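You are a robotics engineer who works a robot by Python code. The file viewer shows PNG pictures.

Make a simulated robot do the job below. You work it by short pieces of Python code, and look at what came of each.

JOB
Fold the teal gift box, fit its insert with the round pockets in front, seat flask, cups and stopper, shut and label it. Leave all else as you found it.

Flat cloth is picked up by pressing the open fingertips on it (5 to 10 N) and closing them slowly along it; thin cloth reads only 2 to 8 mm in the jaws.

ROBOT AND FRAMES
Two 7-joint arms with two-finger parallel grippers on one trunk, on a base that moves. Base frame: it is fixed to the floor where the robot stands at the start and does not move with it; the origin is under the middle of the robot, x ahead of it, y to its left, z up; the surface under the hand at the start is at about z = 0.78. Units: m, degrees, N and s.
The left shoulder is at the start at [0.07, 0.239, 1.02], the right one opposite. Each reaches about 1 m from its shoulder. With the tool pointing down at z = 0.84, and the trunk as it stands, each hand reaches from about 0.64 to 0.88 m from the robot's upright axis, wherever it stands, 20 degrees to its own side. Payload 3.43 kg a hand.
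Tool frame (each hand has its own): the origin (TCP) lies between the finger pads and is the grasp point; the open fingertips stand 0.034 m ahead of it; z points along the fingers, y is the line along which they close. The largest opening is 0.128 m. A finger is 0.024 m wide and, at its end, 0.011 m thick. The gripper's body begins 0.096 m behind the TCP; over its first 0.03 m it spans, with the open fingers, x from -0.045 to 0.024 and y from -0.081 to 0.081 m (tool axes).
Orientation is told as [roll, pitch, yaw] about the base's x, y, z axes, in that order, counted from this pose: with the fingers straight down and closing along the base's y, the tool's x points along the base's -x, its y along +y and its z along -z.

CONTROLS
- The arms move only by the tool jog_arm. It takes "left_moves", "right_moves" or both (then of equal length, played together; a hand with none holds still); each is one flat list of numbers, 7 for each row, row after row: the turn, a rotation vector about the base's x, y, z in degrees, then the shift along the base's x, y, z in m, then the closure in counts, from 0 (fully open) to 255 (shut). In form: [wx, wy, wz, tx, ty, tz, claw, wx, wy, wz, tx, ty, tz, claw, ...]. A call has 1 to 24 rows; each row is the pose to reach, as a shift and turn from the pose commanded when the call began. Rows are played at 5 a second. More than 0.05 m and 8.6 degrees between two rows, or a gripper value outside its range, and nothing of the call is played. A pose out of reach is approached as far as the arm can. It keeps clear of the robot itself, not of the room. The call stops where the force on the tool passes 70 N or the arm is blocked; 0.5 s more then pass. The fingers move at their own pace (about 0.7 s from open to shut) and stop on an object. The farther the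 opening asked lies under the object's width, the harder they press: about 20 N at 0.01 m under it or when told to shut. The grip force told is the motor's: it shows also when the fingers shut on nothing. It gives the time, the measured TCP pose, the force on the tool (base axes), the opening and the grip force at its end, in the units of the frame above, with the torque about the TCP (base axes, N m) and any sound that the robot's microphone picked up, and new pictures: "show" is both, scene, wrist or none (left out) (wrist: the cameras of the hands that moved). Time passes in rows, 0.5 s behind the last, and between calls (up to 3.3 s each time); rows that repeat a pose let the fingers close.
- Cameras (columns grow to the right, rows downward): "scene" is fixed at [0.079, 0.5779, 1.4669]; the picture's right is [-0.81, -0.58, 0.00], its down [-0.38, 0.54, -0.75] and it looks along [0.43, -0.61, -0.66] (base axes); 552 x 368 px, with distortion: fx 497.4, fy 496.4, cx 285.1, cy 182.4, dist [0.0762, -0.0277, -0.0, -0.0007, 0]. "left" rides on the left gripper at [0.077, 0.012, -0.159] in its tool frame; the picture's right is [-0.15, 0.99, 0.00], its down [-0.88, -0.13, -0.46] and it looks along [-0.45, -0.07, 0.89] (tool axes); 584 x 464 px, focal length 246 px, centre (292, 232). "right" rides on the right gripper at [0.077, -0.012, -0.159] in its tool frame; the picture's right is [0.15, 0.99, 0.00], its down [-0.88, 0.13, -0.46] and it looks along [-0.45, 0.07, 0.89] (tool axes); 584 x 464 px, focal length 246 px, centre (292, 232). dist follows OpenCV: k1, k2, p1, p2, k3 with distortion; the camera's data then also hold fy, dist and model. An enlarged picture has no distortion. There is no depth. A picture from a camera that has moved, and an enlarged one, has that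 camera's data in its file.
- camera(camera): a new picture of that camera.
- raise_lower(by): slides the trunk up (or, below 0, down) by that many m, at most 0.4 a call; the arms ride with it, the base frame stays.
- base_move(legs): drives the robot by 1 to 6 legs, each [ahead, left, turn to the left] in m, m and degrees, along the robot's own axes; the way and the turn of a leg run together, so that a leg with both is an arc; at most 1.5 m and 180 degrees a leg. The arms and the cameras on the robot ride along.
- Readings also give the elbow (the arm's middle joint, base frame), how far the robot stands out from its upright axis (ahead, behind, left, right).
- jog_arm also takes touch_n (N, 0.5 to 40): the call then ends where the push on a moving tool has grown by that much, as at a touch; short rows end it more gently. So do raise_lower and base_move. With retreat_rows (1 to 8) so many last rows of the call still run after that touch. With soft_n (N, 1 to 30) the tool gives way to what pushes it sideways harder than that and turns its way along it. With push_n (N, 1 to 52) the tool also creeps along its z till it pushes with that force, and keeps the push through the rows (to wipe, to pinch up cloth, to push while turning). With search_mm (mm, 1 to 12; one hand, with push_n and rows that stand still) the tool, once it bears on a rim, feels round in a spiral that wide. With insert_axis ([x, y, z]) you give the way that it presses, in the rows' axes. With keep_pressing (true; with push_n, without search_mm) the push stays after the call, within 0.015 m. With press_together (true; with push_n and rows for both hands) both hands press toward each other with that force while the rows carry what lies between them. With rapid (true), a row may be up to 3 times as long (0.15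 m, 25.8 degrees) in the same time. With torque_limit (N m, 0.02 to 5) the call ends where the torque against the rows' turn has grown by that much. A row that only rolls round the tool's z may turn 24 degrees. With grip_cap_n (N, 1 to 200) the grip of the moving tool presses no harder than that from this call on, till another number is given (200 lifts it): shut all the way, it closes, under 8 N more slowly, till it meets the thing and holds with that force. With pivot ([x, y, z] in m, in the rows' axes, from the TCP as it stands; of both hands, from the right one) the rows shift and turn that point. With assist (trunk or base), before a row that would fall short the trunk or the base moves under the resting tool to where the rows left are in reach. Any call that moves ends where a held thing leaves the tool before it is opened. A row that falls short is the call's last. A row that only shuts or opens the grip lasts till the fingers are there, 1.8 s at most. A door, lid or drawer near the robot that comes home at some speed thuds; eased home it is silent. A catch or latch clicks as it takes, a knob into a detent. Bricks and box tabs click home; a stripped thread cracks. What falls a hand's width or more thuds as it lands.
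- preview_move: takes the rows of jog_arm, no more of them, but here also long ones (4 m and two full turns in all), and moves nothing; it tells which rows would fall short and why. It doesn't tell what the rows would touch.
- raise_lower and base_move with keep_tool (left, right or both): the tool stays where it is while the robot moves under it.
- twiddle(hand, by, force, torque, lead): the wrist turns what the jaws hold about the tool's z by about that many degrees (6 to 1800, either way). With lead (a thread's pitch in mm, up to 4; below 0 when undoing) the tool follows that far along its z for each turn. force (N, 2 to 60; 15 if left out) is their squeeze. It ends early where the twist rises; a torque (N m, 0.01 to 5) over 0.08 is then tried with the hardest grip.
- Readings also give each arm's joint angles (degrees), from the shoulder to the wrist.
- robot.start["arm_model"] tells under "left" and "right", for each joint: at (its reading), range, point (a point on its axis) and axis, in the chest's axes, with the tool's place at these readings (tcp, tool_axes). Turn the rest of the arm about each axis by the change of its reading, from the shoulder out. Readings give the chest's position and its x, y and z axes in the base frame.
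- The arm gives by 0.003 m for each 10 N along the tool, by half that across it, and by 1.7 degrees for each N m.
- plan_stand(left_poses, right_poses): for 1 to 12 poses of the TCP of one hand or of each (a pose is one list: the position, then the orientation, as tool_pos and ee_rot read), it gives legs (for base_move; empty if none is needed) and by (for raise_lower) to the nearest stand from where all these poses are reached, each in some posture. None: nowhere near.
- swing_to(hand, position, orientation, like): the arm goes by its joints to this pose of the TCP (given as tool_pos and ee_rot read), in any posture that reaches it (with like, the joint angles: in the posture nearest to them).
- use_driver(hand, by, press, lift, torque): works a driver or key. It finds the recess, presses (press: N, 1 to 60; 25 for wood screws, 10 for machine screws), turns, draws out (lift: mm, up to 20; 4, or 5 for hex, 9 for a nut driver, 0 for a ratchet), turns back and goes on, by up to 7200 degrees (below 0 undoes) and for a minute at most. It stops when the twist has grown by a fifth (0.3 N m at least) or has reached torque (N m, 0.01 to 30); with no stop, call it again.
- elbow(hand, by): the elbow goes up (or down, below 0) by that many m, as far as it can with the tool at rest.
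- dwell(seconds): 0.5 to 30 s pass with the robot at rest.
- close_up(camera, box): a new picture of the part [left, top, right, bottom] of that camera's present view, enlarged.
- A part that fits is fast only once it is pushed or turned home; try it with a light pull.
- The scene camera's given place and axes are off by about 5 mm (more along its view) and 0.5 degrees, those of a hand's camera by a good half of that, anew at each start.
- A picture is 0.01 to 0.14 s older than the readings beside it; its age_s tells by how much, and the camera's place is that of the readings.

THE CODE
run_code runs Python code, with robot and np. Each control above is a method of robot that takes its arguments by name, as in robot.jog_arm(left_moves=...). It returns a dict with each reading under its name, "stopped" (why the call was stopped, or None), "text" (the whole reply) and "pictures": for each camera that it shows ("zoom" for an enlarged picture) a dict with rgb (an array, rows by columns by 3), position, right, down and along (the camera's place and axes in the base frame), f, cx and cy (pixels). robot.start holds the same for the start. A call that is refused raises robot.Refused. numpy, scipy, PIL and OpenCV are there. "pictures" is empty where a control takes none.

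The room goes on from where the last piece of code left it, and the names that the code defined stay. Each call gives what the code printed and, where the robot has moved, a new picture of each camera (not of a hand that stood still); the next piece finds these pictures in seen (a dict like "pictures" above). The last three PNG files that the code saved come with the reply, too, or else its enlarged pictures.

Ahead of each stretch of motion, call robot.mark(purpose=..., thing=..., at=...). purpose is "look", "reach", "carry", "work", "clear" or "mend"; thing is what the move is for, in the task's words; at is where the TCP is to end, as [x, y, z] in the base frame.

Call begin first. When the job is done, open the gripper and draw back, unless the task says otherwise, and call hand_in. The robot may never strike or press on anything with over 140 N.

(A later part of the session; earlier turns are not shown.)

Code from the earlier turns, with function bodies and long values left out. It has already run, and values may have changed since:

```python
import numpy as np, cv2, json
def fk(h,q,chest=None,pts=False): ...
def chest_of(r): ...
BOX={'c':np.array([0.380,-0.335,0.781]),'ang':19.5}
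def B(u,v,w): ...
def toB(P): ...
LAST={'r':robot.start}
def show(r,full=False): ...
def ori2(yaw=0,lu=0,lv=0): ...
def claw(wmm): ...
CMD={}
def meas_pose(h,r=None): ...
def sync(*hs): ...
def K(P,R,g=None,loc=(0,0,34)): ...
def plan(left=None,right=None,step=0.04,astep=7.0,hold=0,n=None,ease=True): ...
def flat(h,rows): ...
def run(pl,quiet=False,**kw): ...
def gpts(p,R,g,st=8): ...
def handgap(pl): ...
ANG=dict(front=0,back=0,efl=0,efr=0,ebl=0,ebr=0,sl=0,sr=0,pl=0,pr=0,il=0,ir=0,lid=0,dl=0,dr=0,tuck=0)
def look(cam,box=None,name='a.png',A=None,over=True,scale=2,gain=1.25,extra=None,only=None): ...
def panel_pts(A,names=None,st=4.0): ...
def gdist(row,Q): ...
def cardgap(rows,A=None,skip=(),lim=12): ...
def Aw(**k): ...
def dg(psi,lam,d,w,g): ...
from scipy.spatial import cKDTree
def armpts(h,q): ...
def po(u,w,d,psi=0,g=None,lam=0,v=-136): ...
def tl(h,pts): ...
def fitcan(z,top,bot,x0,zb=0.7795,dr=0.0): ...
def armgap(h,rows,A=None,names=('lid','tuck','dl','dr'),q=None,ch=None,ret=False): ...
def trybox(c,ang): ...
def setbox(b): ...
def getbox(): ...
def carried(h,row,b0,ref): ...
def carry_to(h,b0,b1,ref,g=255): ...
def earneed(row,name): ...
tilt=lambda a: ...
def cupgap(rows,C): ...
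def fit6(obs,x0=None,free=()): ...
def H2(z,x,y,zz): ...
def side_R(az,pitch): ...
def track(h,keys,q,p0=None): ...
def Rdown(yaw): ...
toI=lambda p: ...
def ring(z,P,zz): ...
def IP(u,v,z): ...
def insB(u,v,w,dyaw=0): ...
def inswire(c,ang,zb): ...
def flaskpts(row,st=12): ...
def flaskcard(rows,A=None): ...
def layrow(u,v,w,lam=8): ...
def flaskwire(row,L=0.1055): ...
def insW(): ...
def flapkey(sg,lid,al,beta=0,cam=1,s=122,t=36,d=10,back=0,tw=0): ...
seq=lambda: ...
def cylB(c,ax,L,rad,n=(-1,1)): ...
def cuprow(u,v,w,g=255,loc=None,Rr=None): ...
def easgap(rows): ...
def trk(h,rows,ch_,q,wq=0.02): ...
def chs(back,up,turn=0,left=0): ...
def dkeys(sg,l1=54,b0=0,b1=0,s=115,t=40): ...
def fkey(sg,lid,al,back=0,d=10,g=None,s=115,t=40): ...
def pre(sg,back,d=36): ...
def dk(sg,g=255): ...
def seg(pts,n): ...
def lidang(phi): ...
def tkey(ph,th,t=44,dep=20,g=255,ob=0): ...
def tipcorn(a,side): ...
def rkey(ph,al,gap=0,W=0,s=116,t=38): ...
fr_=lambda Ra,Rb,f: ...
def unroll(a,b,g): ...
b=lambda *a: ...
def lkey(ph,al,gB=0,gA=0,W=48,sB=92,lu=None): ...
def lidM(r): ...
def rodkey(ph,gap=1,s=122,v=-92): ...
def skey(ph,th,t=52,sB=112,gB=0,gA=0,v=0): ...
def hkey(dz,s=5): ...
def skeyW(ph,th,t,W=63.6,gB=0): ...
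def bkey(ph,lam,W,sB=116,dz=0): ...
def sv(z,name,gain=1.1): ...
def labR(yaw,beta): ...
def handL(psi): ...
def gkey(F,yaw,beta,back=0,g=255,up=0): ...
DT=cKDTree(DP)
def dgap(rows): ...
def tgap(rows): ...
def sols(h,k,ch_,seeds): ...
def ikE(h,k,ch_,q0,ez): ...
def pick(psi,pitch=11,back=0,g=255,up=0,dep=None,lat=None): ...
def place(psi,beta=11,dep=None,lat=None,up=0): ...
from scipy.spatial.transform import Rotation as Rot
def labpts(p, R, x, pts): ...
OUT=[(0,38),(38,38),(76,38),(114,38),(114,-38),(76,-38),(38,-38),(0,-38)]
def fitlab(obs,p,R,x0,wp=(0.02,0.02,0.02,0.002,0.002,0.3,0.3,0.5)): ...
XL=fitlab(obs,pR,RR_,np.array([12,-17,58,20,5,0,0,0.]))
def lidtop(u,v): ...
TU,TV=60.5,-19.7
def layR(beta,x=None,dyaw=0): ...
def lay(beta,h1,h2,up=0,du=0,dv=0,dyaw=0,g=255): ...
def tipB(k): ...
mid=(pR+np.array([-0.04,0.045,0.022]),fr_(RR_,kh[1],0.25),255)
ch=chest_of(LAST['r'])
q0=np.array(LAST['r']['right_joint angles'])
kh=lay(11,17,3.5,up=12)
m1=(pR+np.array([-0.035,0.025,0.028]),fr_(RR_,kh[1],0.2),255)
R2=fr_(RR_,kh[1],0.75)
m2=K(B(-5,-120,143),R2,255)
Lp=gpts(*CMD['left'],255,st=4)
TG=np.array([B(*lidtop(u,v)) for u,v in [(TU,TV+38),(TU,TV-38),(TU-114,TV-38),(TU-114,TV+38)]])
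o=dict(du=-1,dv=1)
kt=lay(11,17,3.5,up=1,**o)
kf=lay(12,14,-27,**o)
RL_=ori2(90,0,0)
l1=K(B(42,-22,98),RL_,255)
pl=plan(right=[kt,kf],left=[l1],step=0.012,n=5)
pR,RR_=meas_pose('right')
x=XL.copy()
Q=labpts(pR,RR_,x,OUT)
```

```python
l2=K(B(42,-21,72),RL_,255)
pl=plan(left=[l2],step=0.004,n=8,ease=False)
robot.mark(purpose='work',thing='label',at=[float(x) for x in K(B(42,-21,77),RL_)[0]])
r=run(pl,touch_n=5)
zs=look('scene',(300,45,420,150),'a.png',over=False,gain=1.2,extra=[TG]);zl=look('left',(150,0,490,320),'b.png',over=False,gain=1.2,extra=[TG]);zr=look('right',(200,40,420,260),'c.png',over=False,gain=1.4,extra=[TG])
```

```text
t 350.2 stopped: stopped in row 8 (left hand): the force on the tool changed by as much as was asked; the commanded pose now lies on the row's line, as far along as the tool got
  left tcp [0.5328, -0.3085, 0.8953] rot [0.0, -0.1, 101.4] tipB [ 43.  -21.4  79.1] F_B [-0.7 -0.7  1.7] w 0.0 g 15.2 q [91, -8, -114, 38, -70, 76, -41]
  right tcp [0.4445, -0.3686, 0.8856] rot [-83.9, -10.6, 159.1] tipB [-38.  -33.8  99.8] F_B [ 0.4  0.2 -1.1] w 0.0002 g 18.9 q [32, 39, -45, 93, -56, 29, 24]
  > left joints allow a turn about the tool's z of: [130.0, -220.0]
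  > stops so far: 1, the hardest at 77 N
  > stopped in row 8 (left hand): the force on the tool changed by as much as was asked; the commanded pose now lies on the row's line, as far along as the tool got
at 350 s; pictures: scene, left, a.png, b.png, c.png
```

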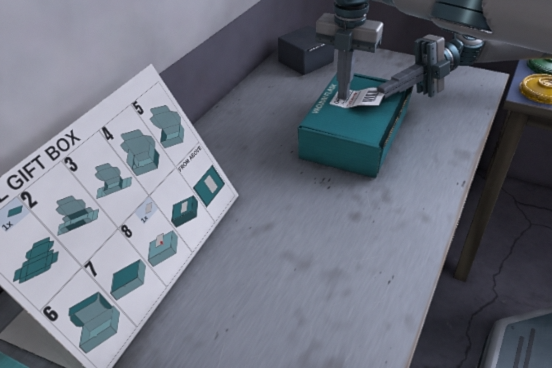

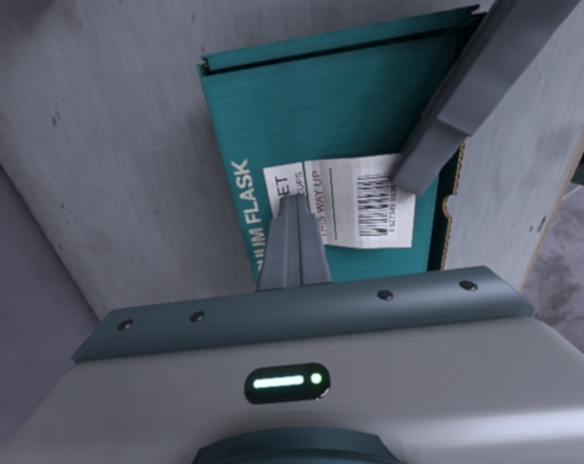

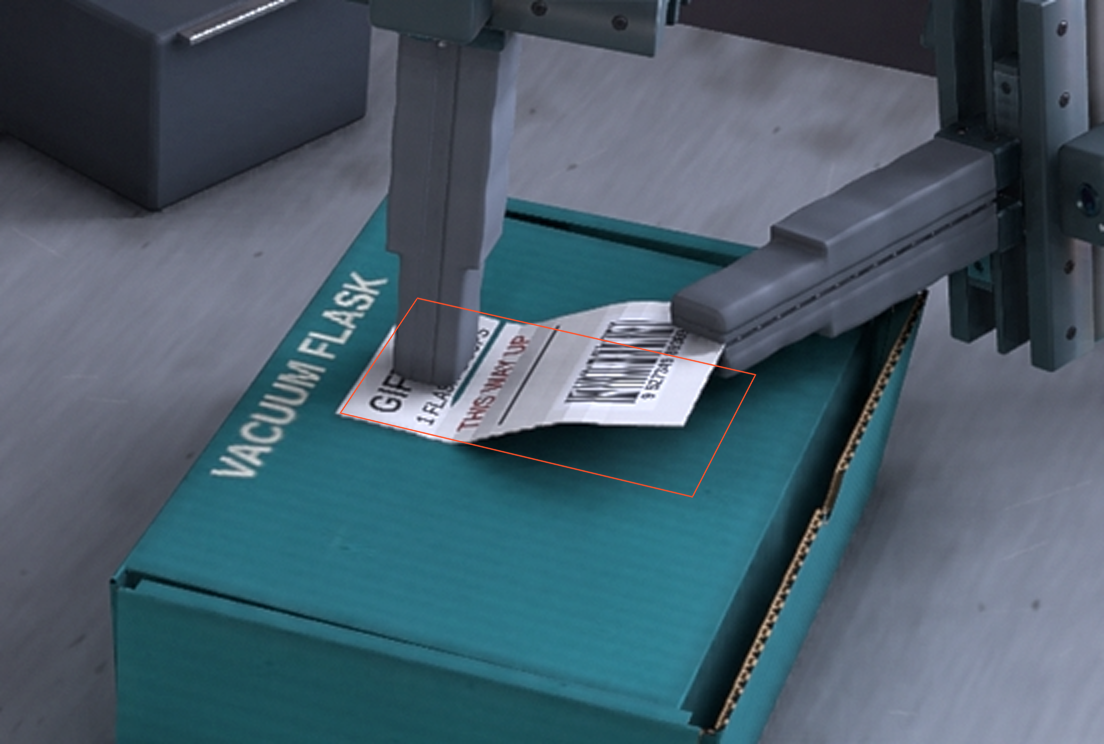

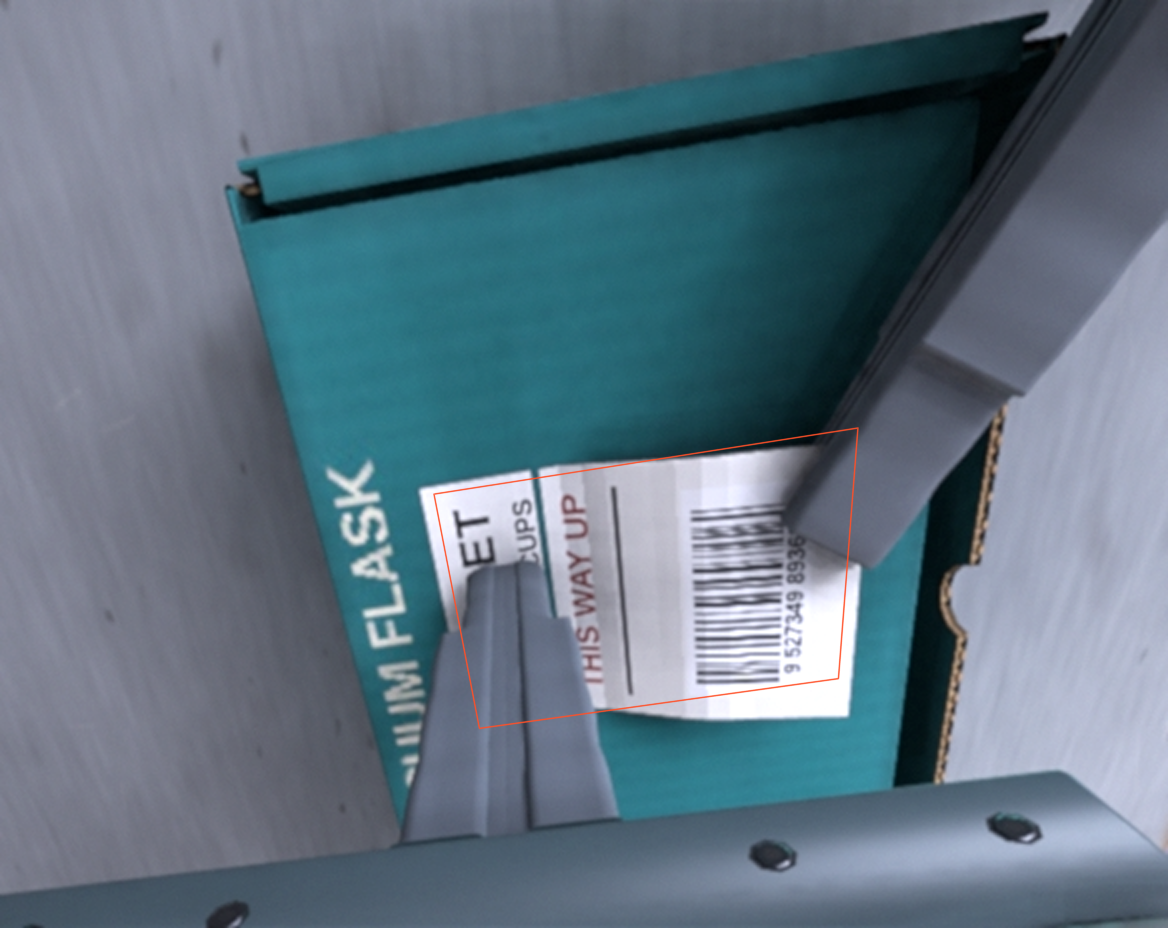

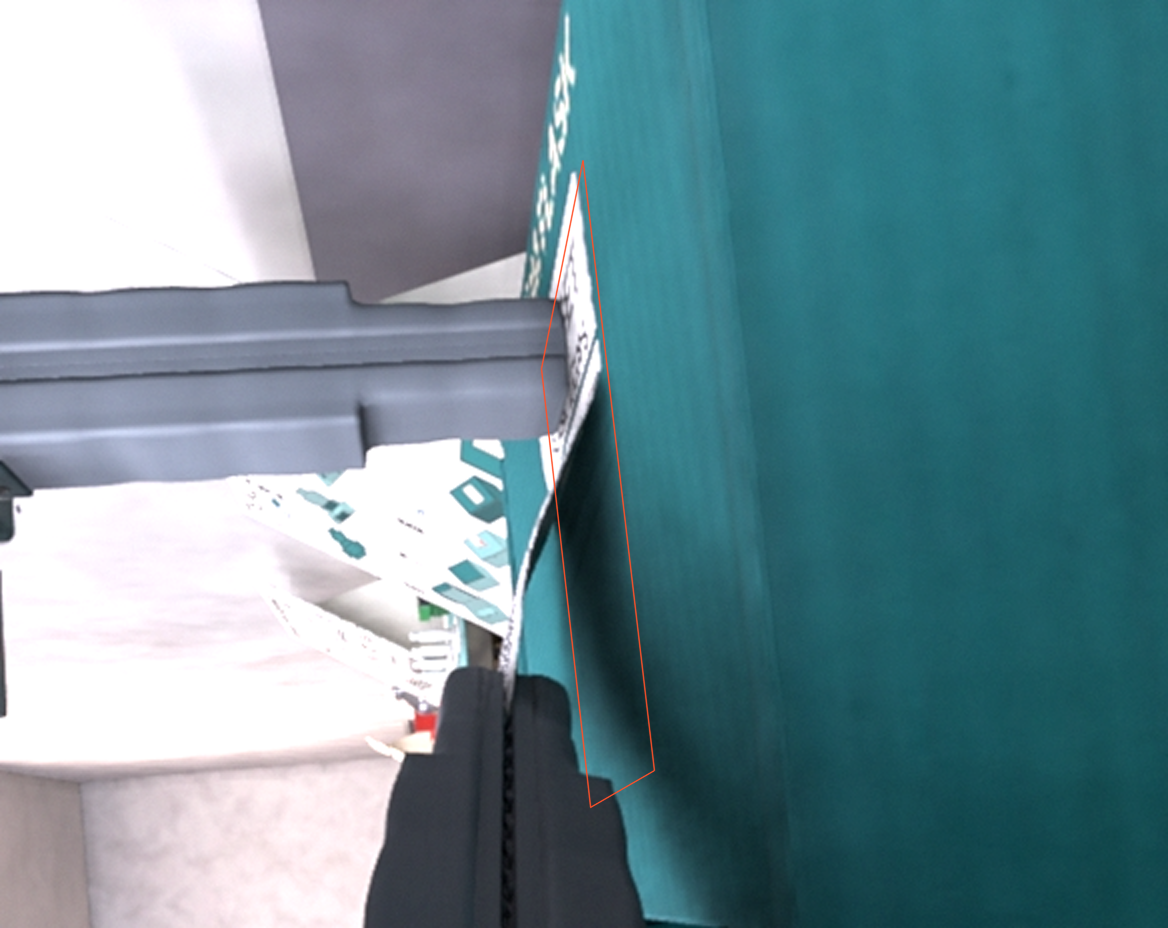

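```python
kL=(*CMD['left'],255)
robot.mark(purpose='work',thing='label',at=[float(x) for x in kL[0]])
r=run({'left':[kL]*3},push_n=8,keep_pressing=True)
pR,RR_=CMD['right'];zR=RR_[:,2];zh=zR*[1,1,0];zh/=np.linalg.norm(zh)
g8=claw(7)
rows=[(pR,RR_,g8),(pR-zh*0.004,RR_,g8),(pR-zh*0.018,RR_,g8),(pR-zh*0.040+[0,0,0.002],RR_,g8),(pR-zh*0.070+[0,0,0.012],RR_,claw(9)),(pR-zh*0.100+[0,0,0.028],RR_,claw(20)),(pR-zh*0.125+[0,0,0.044],RR_,claw(35)),(pR-zh*0.138+[0,0,0.052],RR_,claw(45))]
cardgap(rows,lim=6);print(tgap(rows),handgap({'right':rows}))
ch=chest_of(LAST['r']);q0=np.array(LAST['r']['right_joint angles'])
for q,e,mg in trk('right',rows,ch,q0): print(q.round(),round(e,1),round(mg),fk('right',q,ch,True)[2][3].round(2))
print(robot.preview_move(right_moves=flat('right',rows))['text'])
```

```text
t 351.1 stopped: None
  left tcp [0.5328, -0.3084, 0.8952] rot [-0.1, -0.1, 101.4] tipB [ 43.  -21.3  79. ] F_B [-2.   0.7  8.7] w 0.0 g 15.7 q [91, -8, -114, 38, -70, 76, -41]
  right tcp [0.4445, -0.3685, 0.8857] rot [-83.9, -10.6, 159.1] tipB [-38.  -33.7  99.9] F_B [ 2.7 -0.  -1.5] w 0.0002 g 19.4 q [32, 39, -45, 93, -56, 29, 24]
  > left joints allow a turn about the tool's z of: [130.0, -220.0]
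  > stops so far: 1, the hardest at 77 N
[31, 31, 31, 33, 43, 59, 75, 83] [51, 54, 65, 83, 99, 106, 117, 126]
[ 31.  39. -44.  92. -55.  30.  22.] 0.0 52 [ 0.09 -0.79  0.92]
[ 31.  39. -44.  92. -55.  31.  22.] 0.0 52 [ 0.09 -0.79  0.92]
[ 29.  40. -43.  93. -54.  32.  21.] 0.0 51 [ 0.08 -0.8   0.93]
[ 28.  42. -41.  94. -52.  33.  20.] 0.0 50 [ 0.07 -0.82  0.93]
[ 25.  46. -38.  96. -50.  34.  20.] 0.0 48 [ 0.06 -0.84  0.94]
[ 24.  49. -36.  99. -48.  35.  20.] 0.0 45 [ 0.04 -0.86  0.95]
[ 22.  53. -33. 101. -46.  36.  20.] 0.0 43 [ 0.03 -0.88  0.97]
[ 21.  54. -32. 102. -44.  37.  20.] 0.0 42 [ 0.02 -0.88  0.97]
every row is in reach
at 351 s; pictures: scene
```

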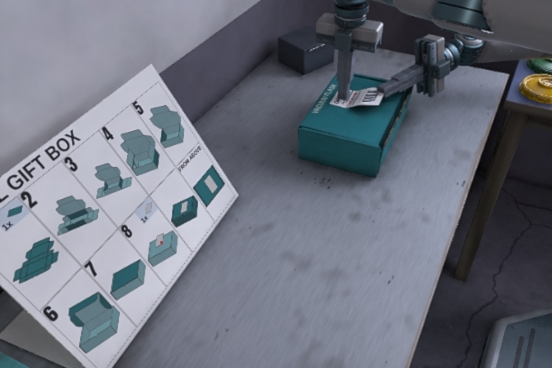

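```python
rows=[(pR,RR_,g8),(pR-zh*0.004,RR_,g8),(pR-zh*0.018,RR_,g8),(pR-zh*0.040+[0,0,0.002],RR_,g8),(pR-zh*0.070+[0,0,0.012],RR_,claw(9)),(pR-zh*0.100+[0,0,0.028],RR_,claw(25)),(pR-zh*0.118+[0,0,0.040],RR_,claw(45))]
print(handgap({'right':[rows[-1]]*3,'left':[K(B(u,-21,79),RL_,255) for u in (42,0,-45)]}))
robot.mark(purpose='clear',thing='label',at=[float(x) for x in rows[-1][0]])
r=run({'right':rows})
zs=look('scene',(300,45,420,150),'a.png',over=False,gain=1.2,extra=[TG]);zl=look('left',(150,0,490,320),'b.png',over=False,gain=1.2,extra=[TG]);zr=look('right',(230,90,390,250),'c.png',over=False,gain=1.4)
```

```text
[110, 92, 82]
t 354.0 stopped: None
  left tcp [0.5328, -0.3085, 0.8952] rot [-0.1, -0.1, 101.4] tipB [ 43.  -21.4  79. ] F_B [-1.   1.   7.9] w 0.0 g 16.3 q [91, -8, -114, 38, -70, 76, -41]
  right tcp [0.4035, -0.4806, 0.9264] rot [-83.8, -10.7, 159.3] tipB [-100.7 -135.3  140.6] F_B [ 0.5 -0.6 -0.6] w 0.0453 g 0.1 q [23, 52, -35, 101, -46, 35, 21]
  > right joints allow a turn about the tool's z of: [240.0, -210.0]
  > stops so far: 1, the hardest at 77 N
at 354 s; pictures: scene, right, a.png, b.png, c.png
```

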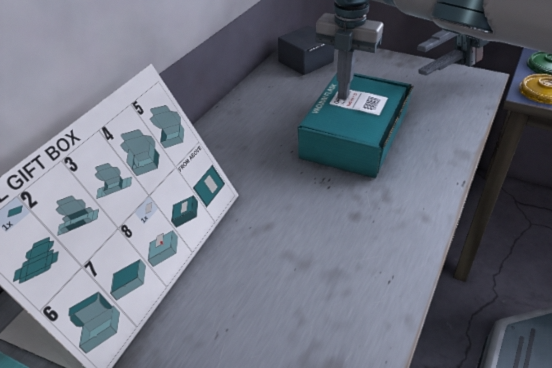

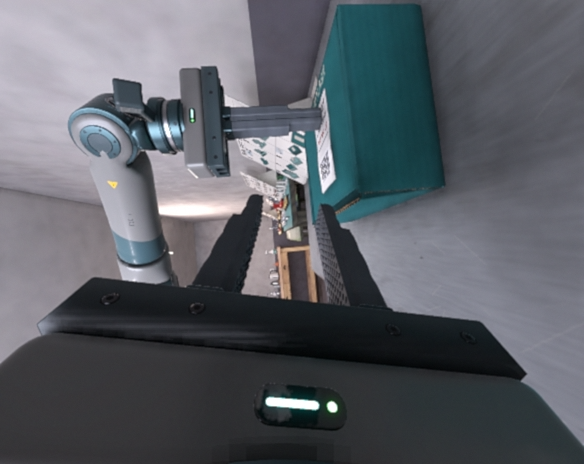

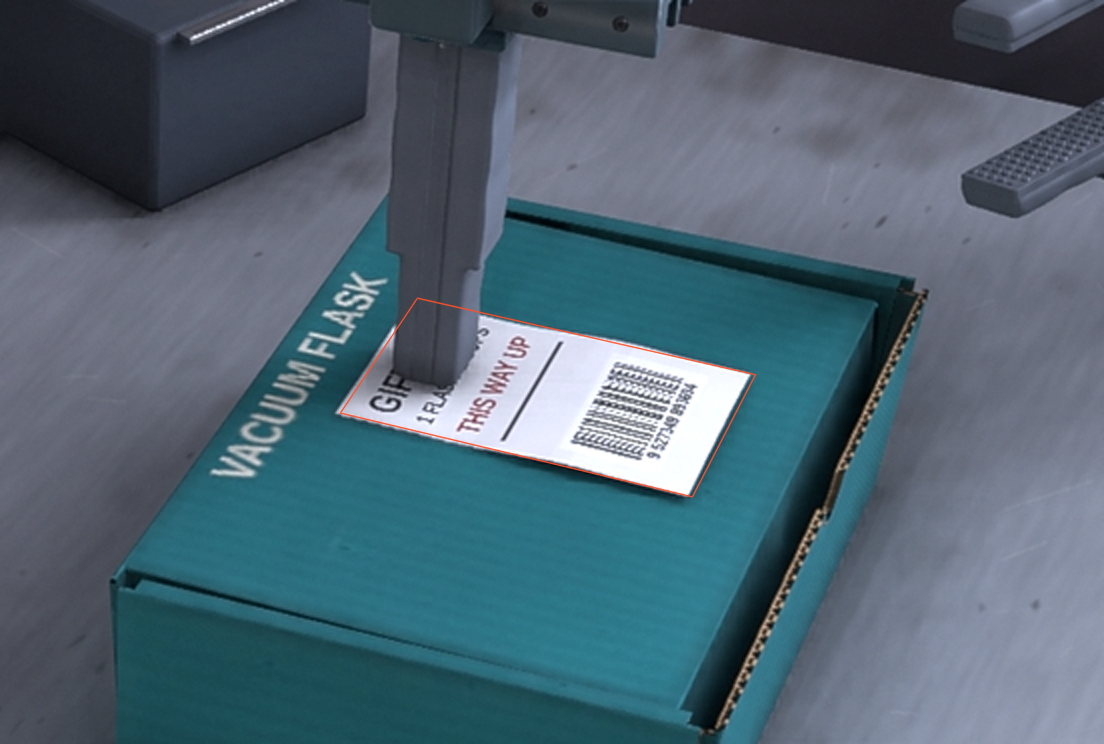

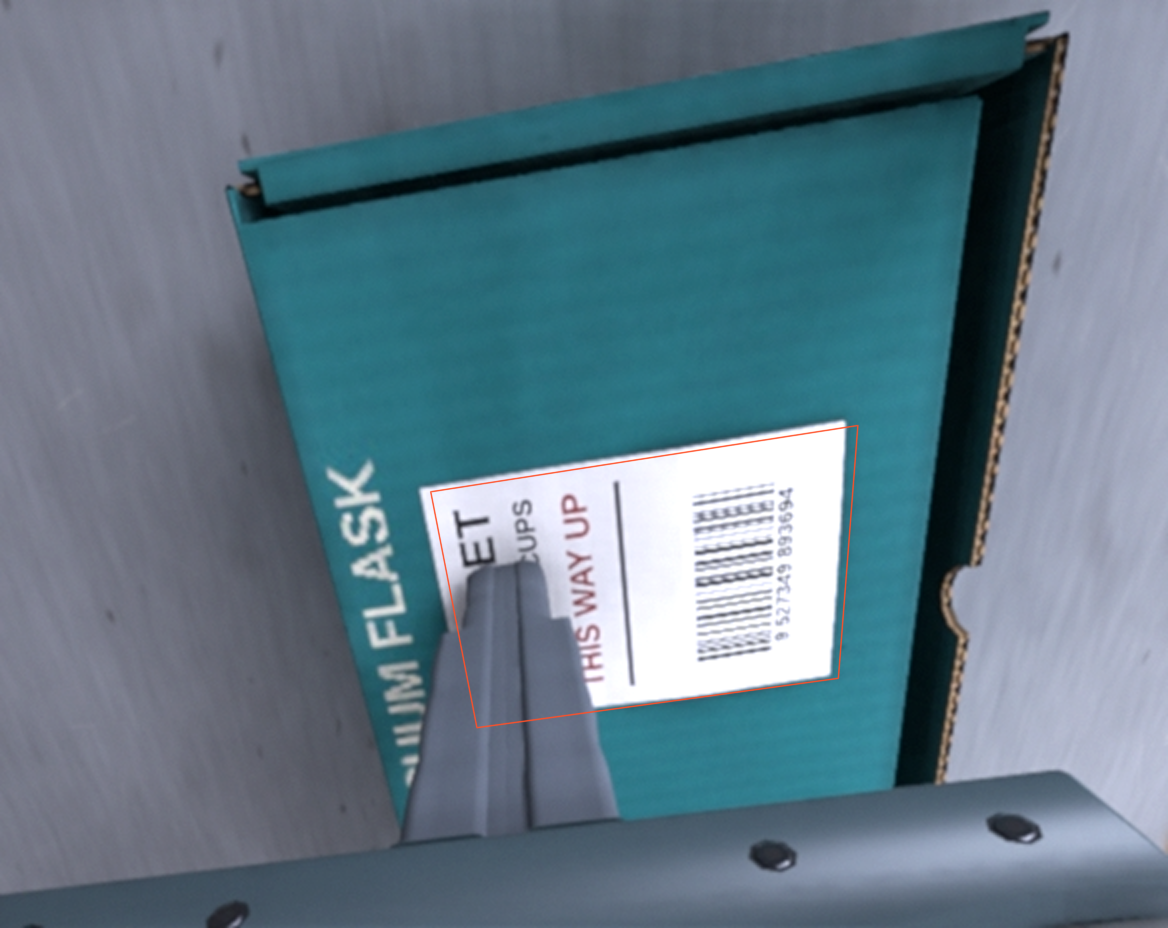

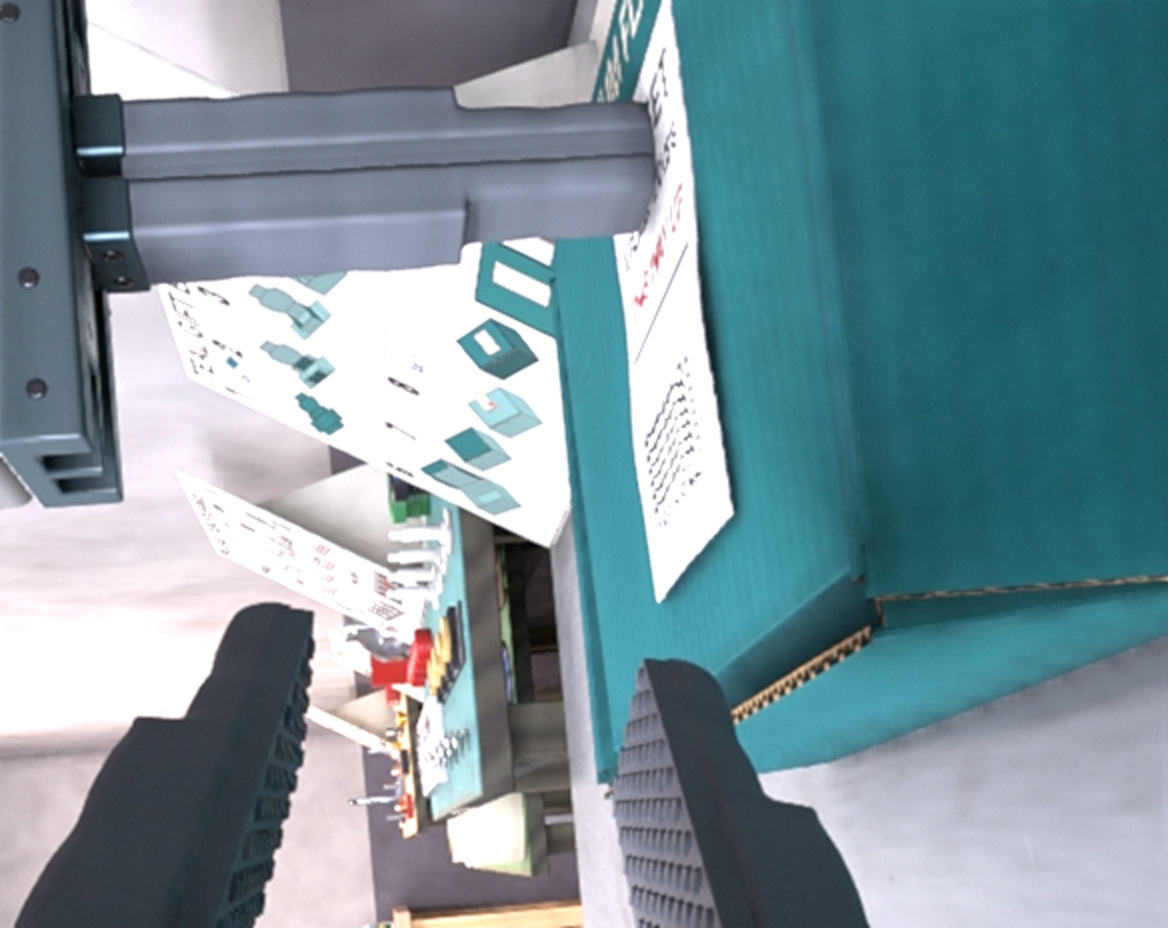

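```python
def hop(u0,u1,w1):
    ks=[K(B(u0-3,-21,85),RL_,255),K(B((u0+u1)/2,-21,89),RL_,255),K(B(u1+3,-21,85),RL_,255),K(B(u1,-21,w1),RL_,255)]
    robot.mark(purpose='work',thing='label',at=[float(x) for x in ks[-1][0]])
    r=run({'left':ks},quiet=True)
    if r['stopped']: show(r);return r
    return run({'left':[ks[-1]]*5},push_n=9)
sync('left')
r=hop(43,5,79.5)
zs=look('scene',(300,45,420,150),'a.png',over=False,gain=1.2,extra=[TG]);zr=look('right',(290,80,370,230),'c.png',over=False,gain=1.1)
```

```text
t 356.4 stopped: None
  left tcp [0.4956, -0.3154, 0.8942] rot [-0.4, 0.1, 101.5] tipB [  5.4 -20.9  78. ] F_B [2.1 1.2 9.5] w 0.0 g 15.7 q [94, -3, -115, 54, -72, 72, -31]
  right tcp [0.4054, -0.4799, 0.9257] rot [-83.8, -10.7, 159.3] tipB [ -98.7 -135.   139.9] F_B [-0.1  1.   1.2] w 0.0453 g 0.1 q [23, 52, -35, 101, -46, 35, 21]
  > left joints allow a turn about the tool's z of: [140.0, -210.0]
  > stops so far: 1, the hardest at 77 N
at 356 s; pictures: scene, left, a.png, c.png
```

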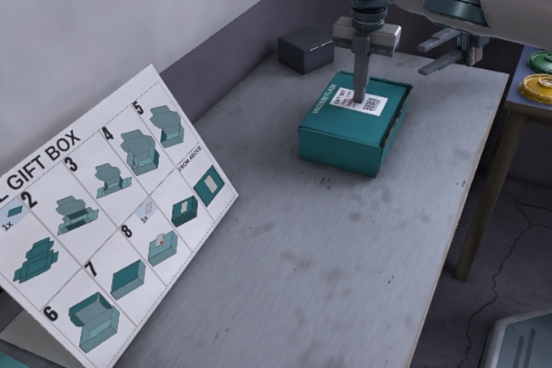

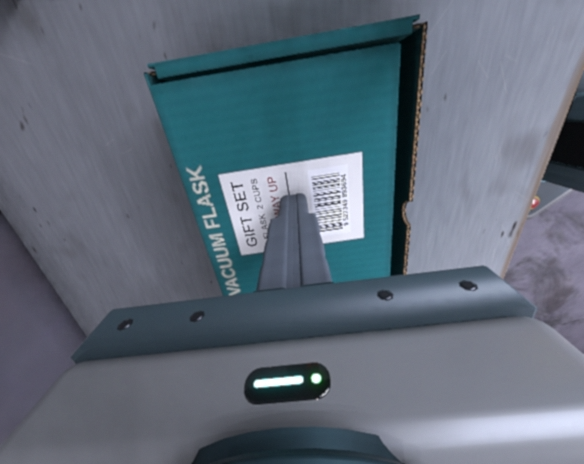

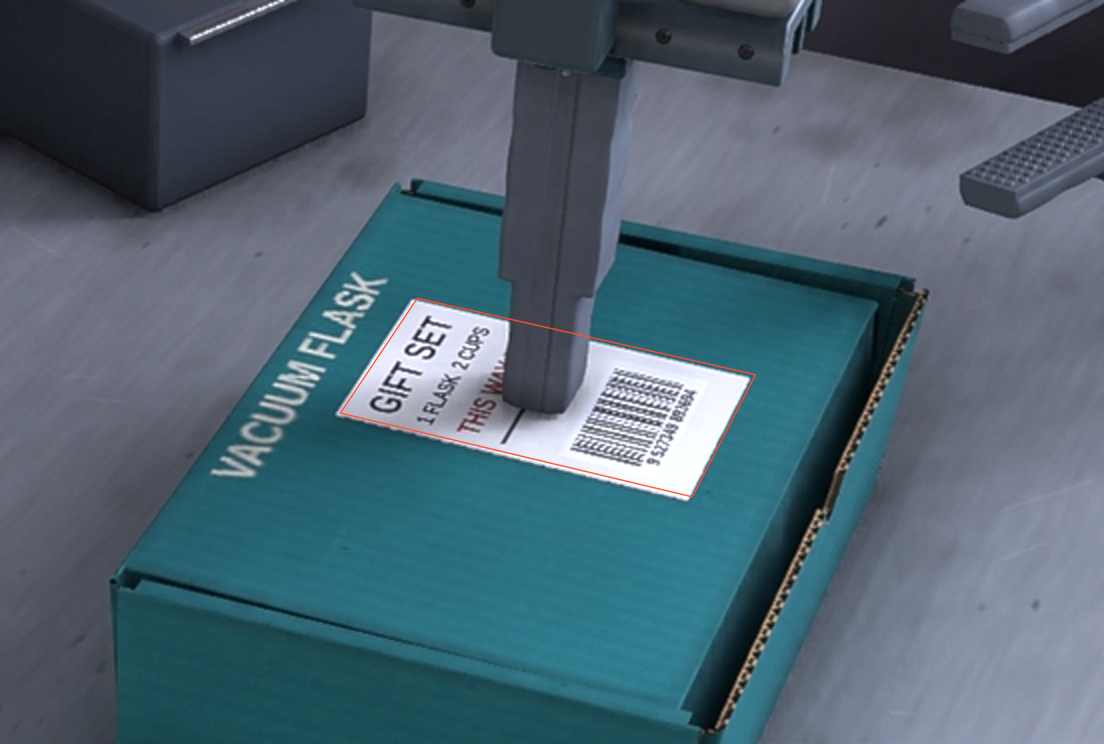

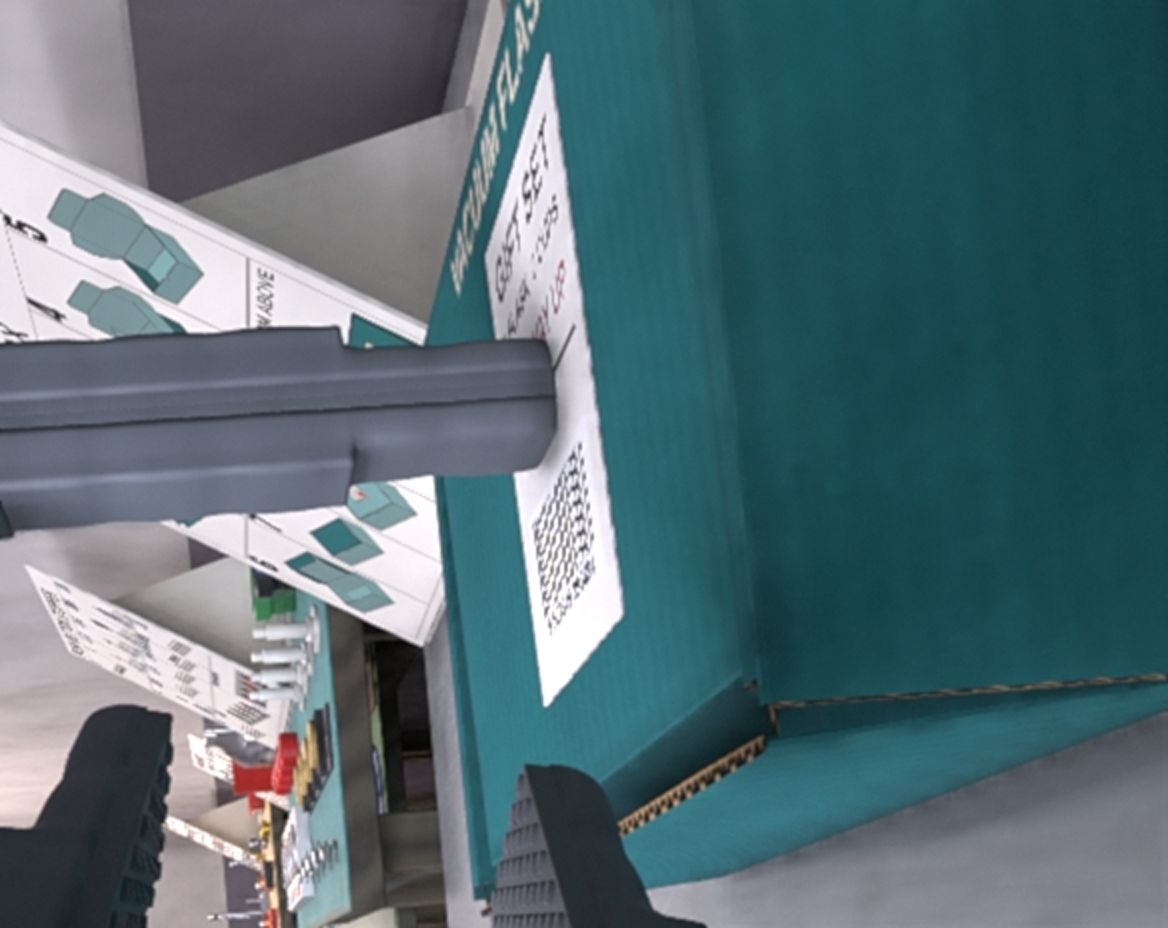

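```python
r=hop(5,-33,78.8)
zs=look('scene',(300,45,420,150),'a.png',over=False,gain=1.2,extra=[TG]);zr=look('right',(290,80,370,230),'c.png',over=False,gain=1.1)
```

```text
t 358.8 stopped: None
  left tcp [0.4595, -0.3257, 0.8918] rot [0.2, -0.1, 101.6] tipB [-32.4 -23.6  75.6] F_B [0.4 0.1 9.7] w 0.0 g 15.8 q [96, -1, -115, 65, -74, 70, -23]
  right tcp [0.4052, -0.4799, 0.9259] rot [-83.8, -10.7, 159.3] tipB [ -98.9 -135.   140.1] F_B [-0.8  0.6  0. ] w 0.0453 g 0.0 q [23, 52, -35, 101, -46, 35, 21]
  > left joints allow a turn about the tool's z of: [150.0, -210.0]
  > stops so far: 1, the hardest at 77 N
at 359 s; pictures: scene, left, a.png, c.png
```

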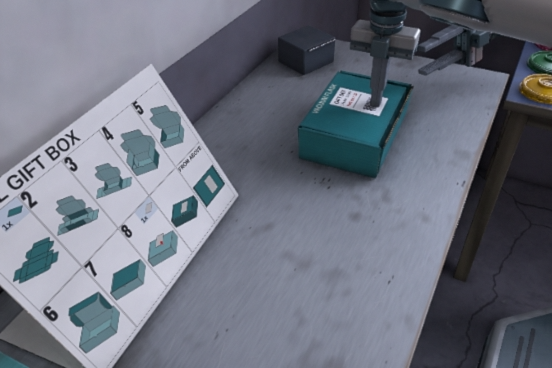

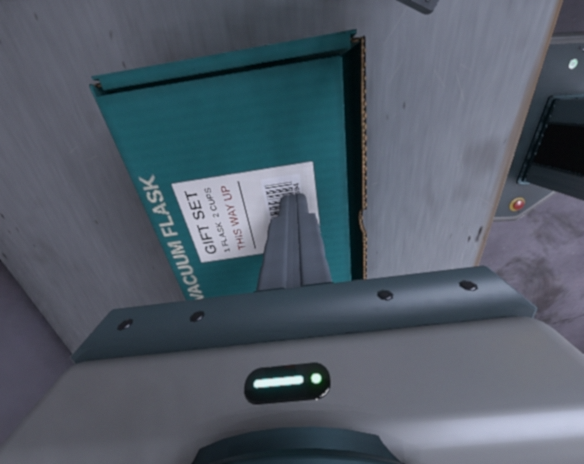

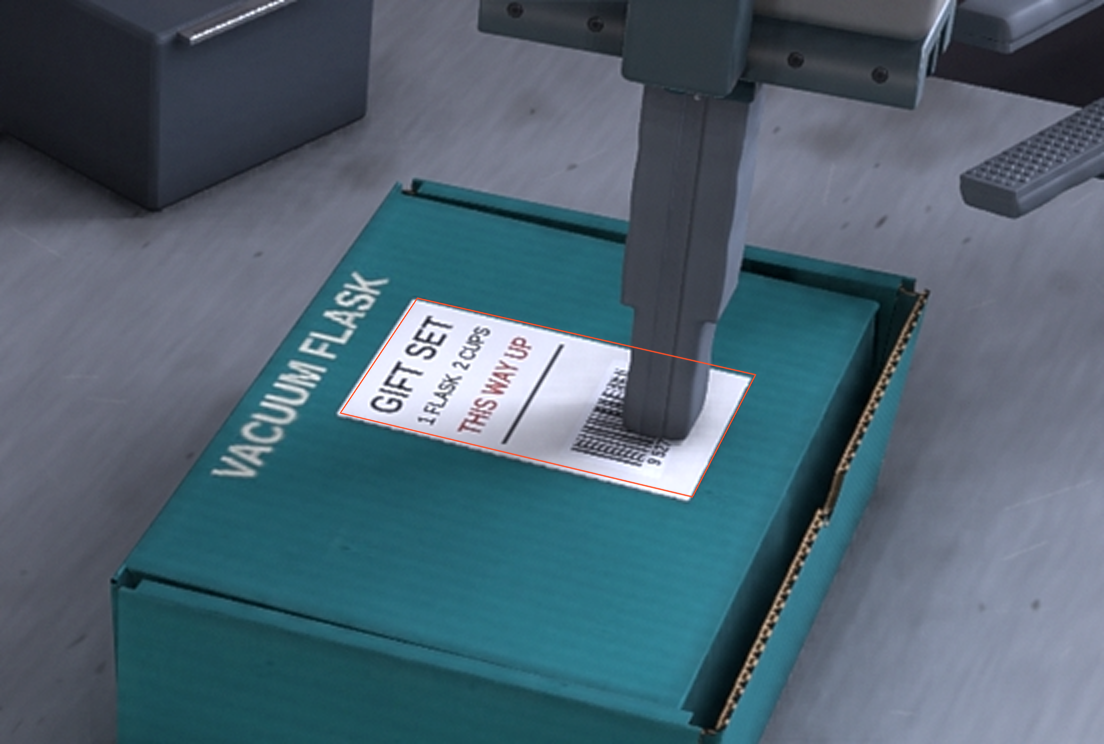

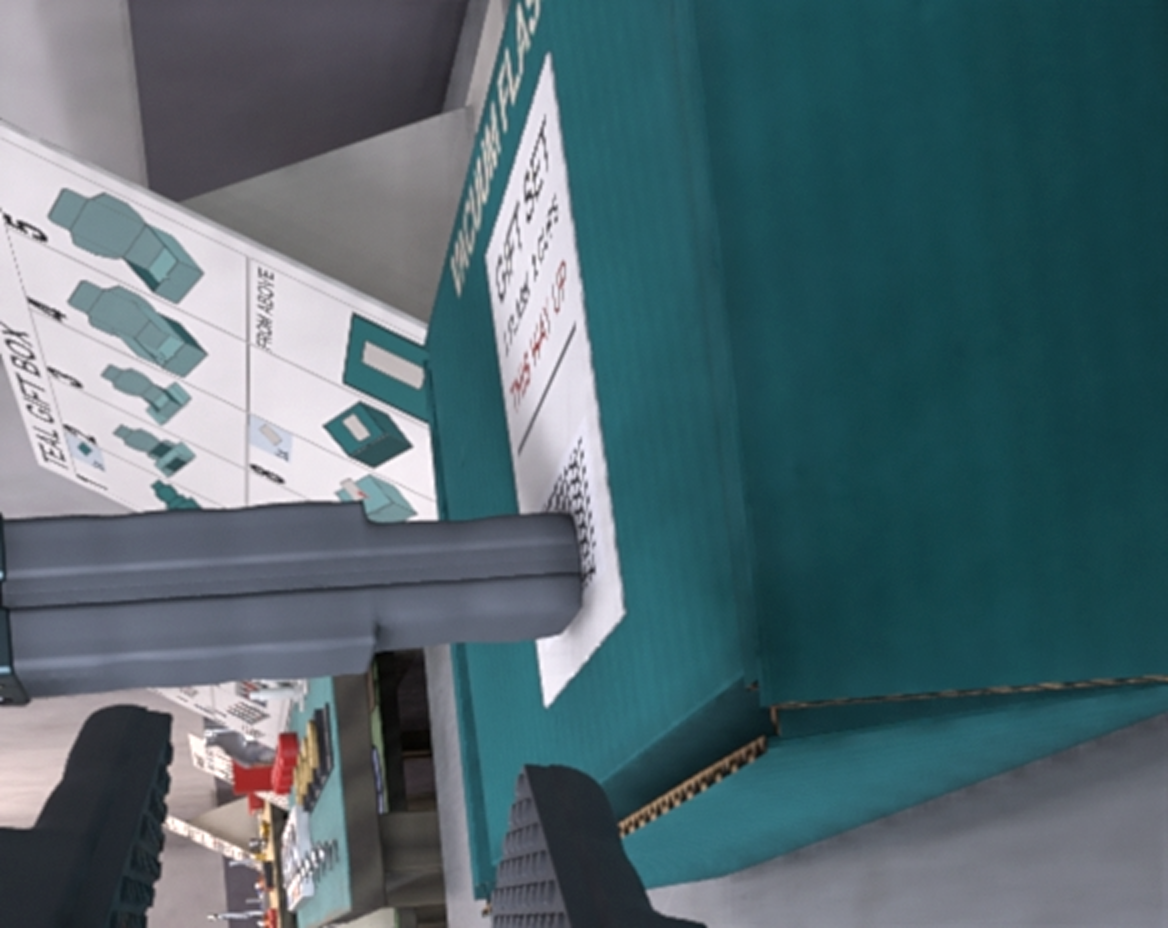

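```python
sync()
lk=[K(B(-33,-18,110),RL_,235),K(B(-45,50,230),RL_,0)]
pR,RR_=CMD['right']
rk=[(pR+np.array([-0.03,-0.02,0.12]),RR_,0)]
pl=plan(left=lk,right=rk,step=0.035)
print(handgap(pl));cardgap(pl['right'],lim=25);print(easgap.__doc__ if 0 else '')
ch=chest_of(LAST['r'])
for h in ('left','right'):
    q,e,mg=trk(h,pl[h],ch,np.array(LAST['r'][h+'_joint angles']))[-1];print(h,q.round(),round(e,1),round(mg),fk(h,q,ch,True)[2][3].round(2))
t=robot.preview_move(left_moves=flat('left',pl['left']),right_moves=flat('right',pl['right']))['text'];print(t)
if 'every row is in reach' in t and min(handgap(pl))>40:
    robot.mark(purpose='clear',thing='gift box',at=[float(x) for x in lk[-1][0]])
    r=run(pl)
    zs=look('scene',(285,60,425,185),'a.png',over=False,gain=1.2);zl=look('left',(150,60,450,300),'b.png',over=False,gain=1.2);zr=look('right',None,'c.png',over=False,gain=1.2)
```

```text
[83, 87, 92, 99, 109, 118, 124]

left [ 107.   11. -107.   78.  -71.   81.  -22.] 0.0 34 [0.22 0.01 1.33]
right [ 29.  64. -35. 114. -45.  31.  34.] 0.0 30 [ 0.03 -0.92  1.05]
every row is in reach
t 360.8 stopped: None
  left tcp [0.4308, -0.2537, 1.0412] rot [0.3, 0.1, 101.7] tipB [-46.2  52.5 225. ] F_B [ 0.5 -0.   0.2] w 0.1281 g 0.1 q [110, 11, -111, 80, -67, 77, -22]
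  right tcp [0.3744, -0.5004, 1.0448] rot [-83.8, -10.8, 159.0] tipB [-133. -149.  259.] F_B [ 0.1 -1.4  1.2] w 0.128 g 0.1 q [30, 65, -35, 115, -45, 30, 35]
  > left joints allow a turn about the tool's z of: [150.0, -210.0]
  > right joints allow a turn about the tool's z of: [220.0, -230.0]
  > stops so far: 1, the hardest at 77 N
at 361 s; pictures: scene, right, left, a.png, b.png, c.png
```

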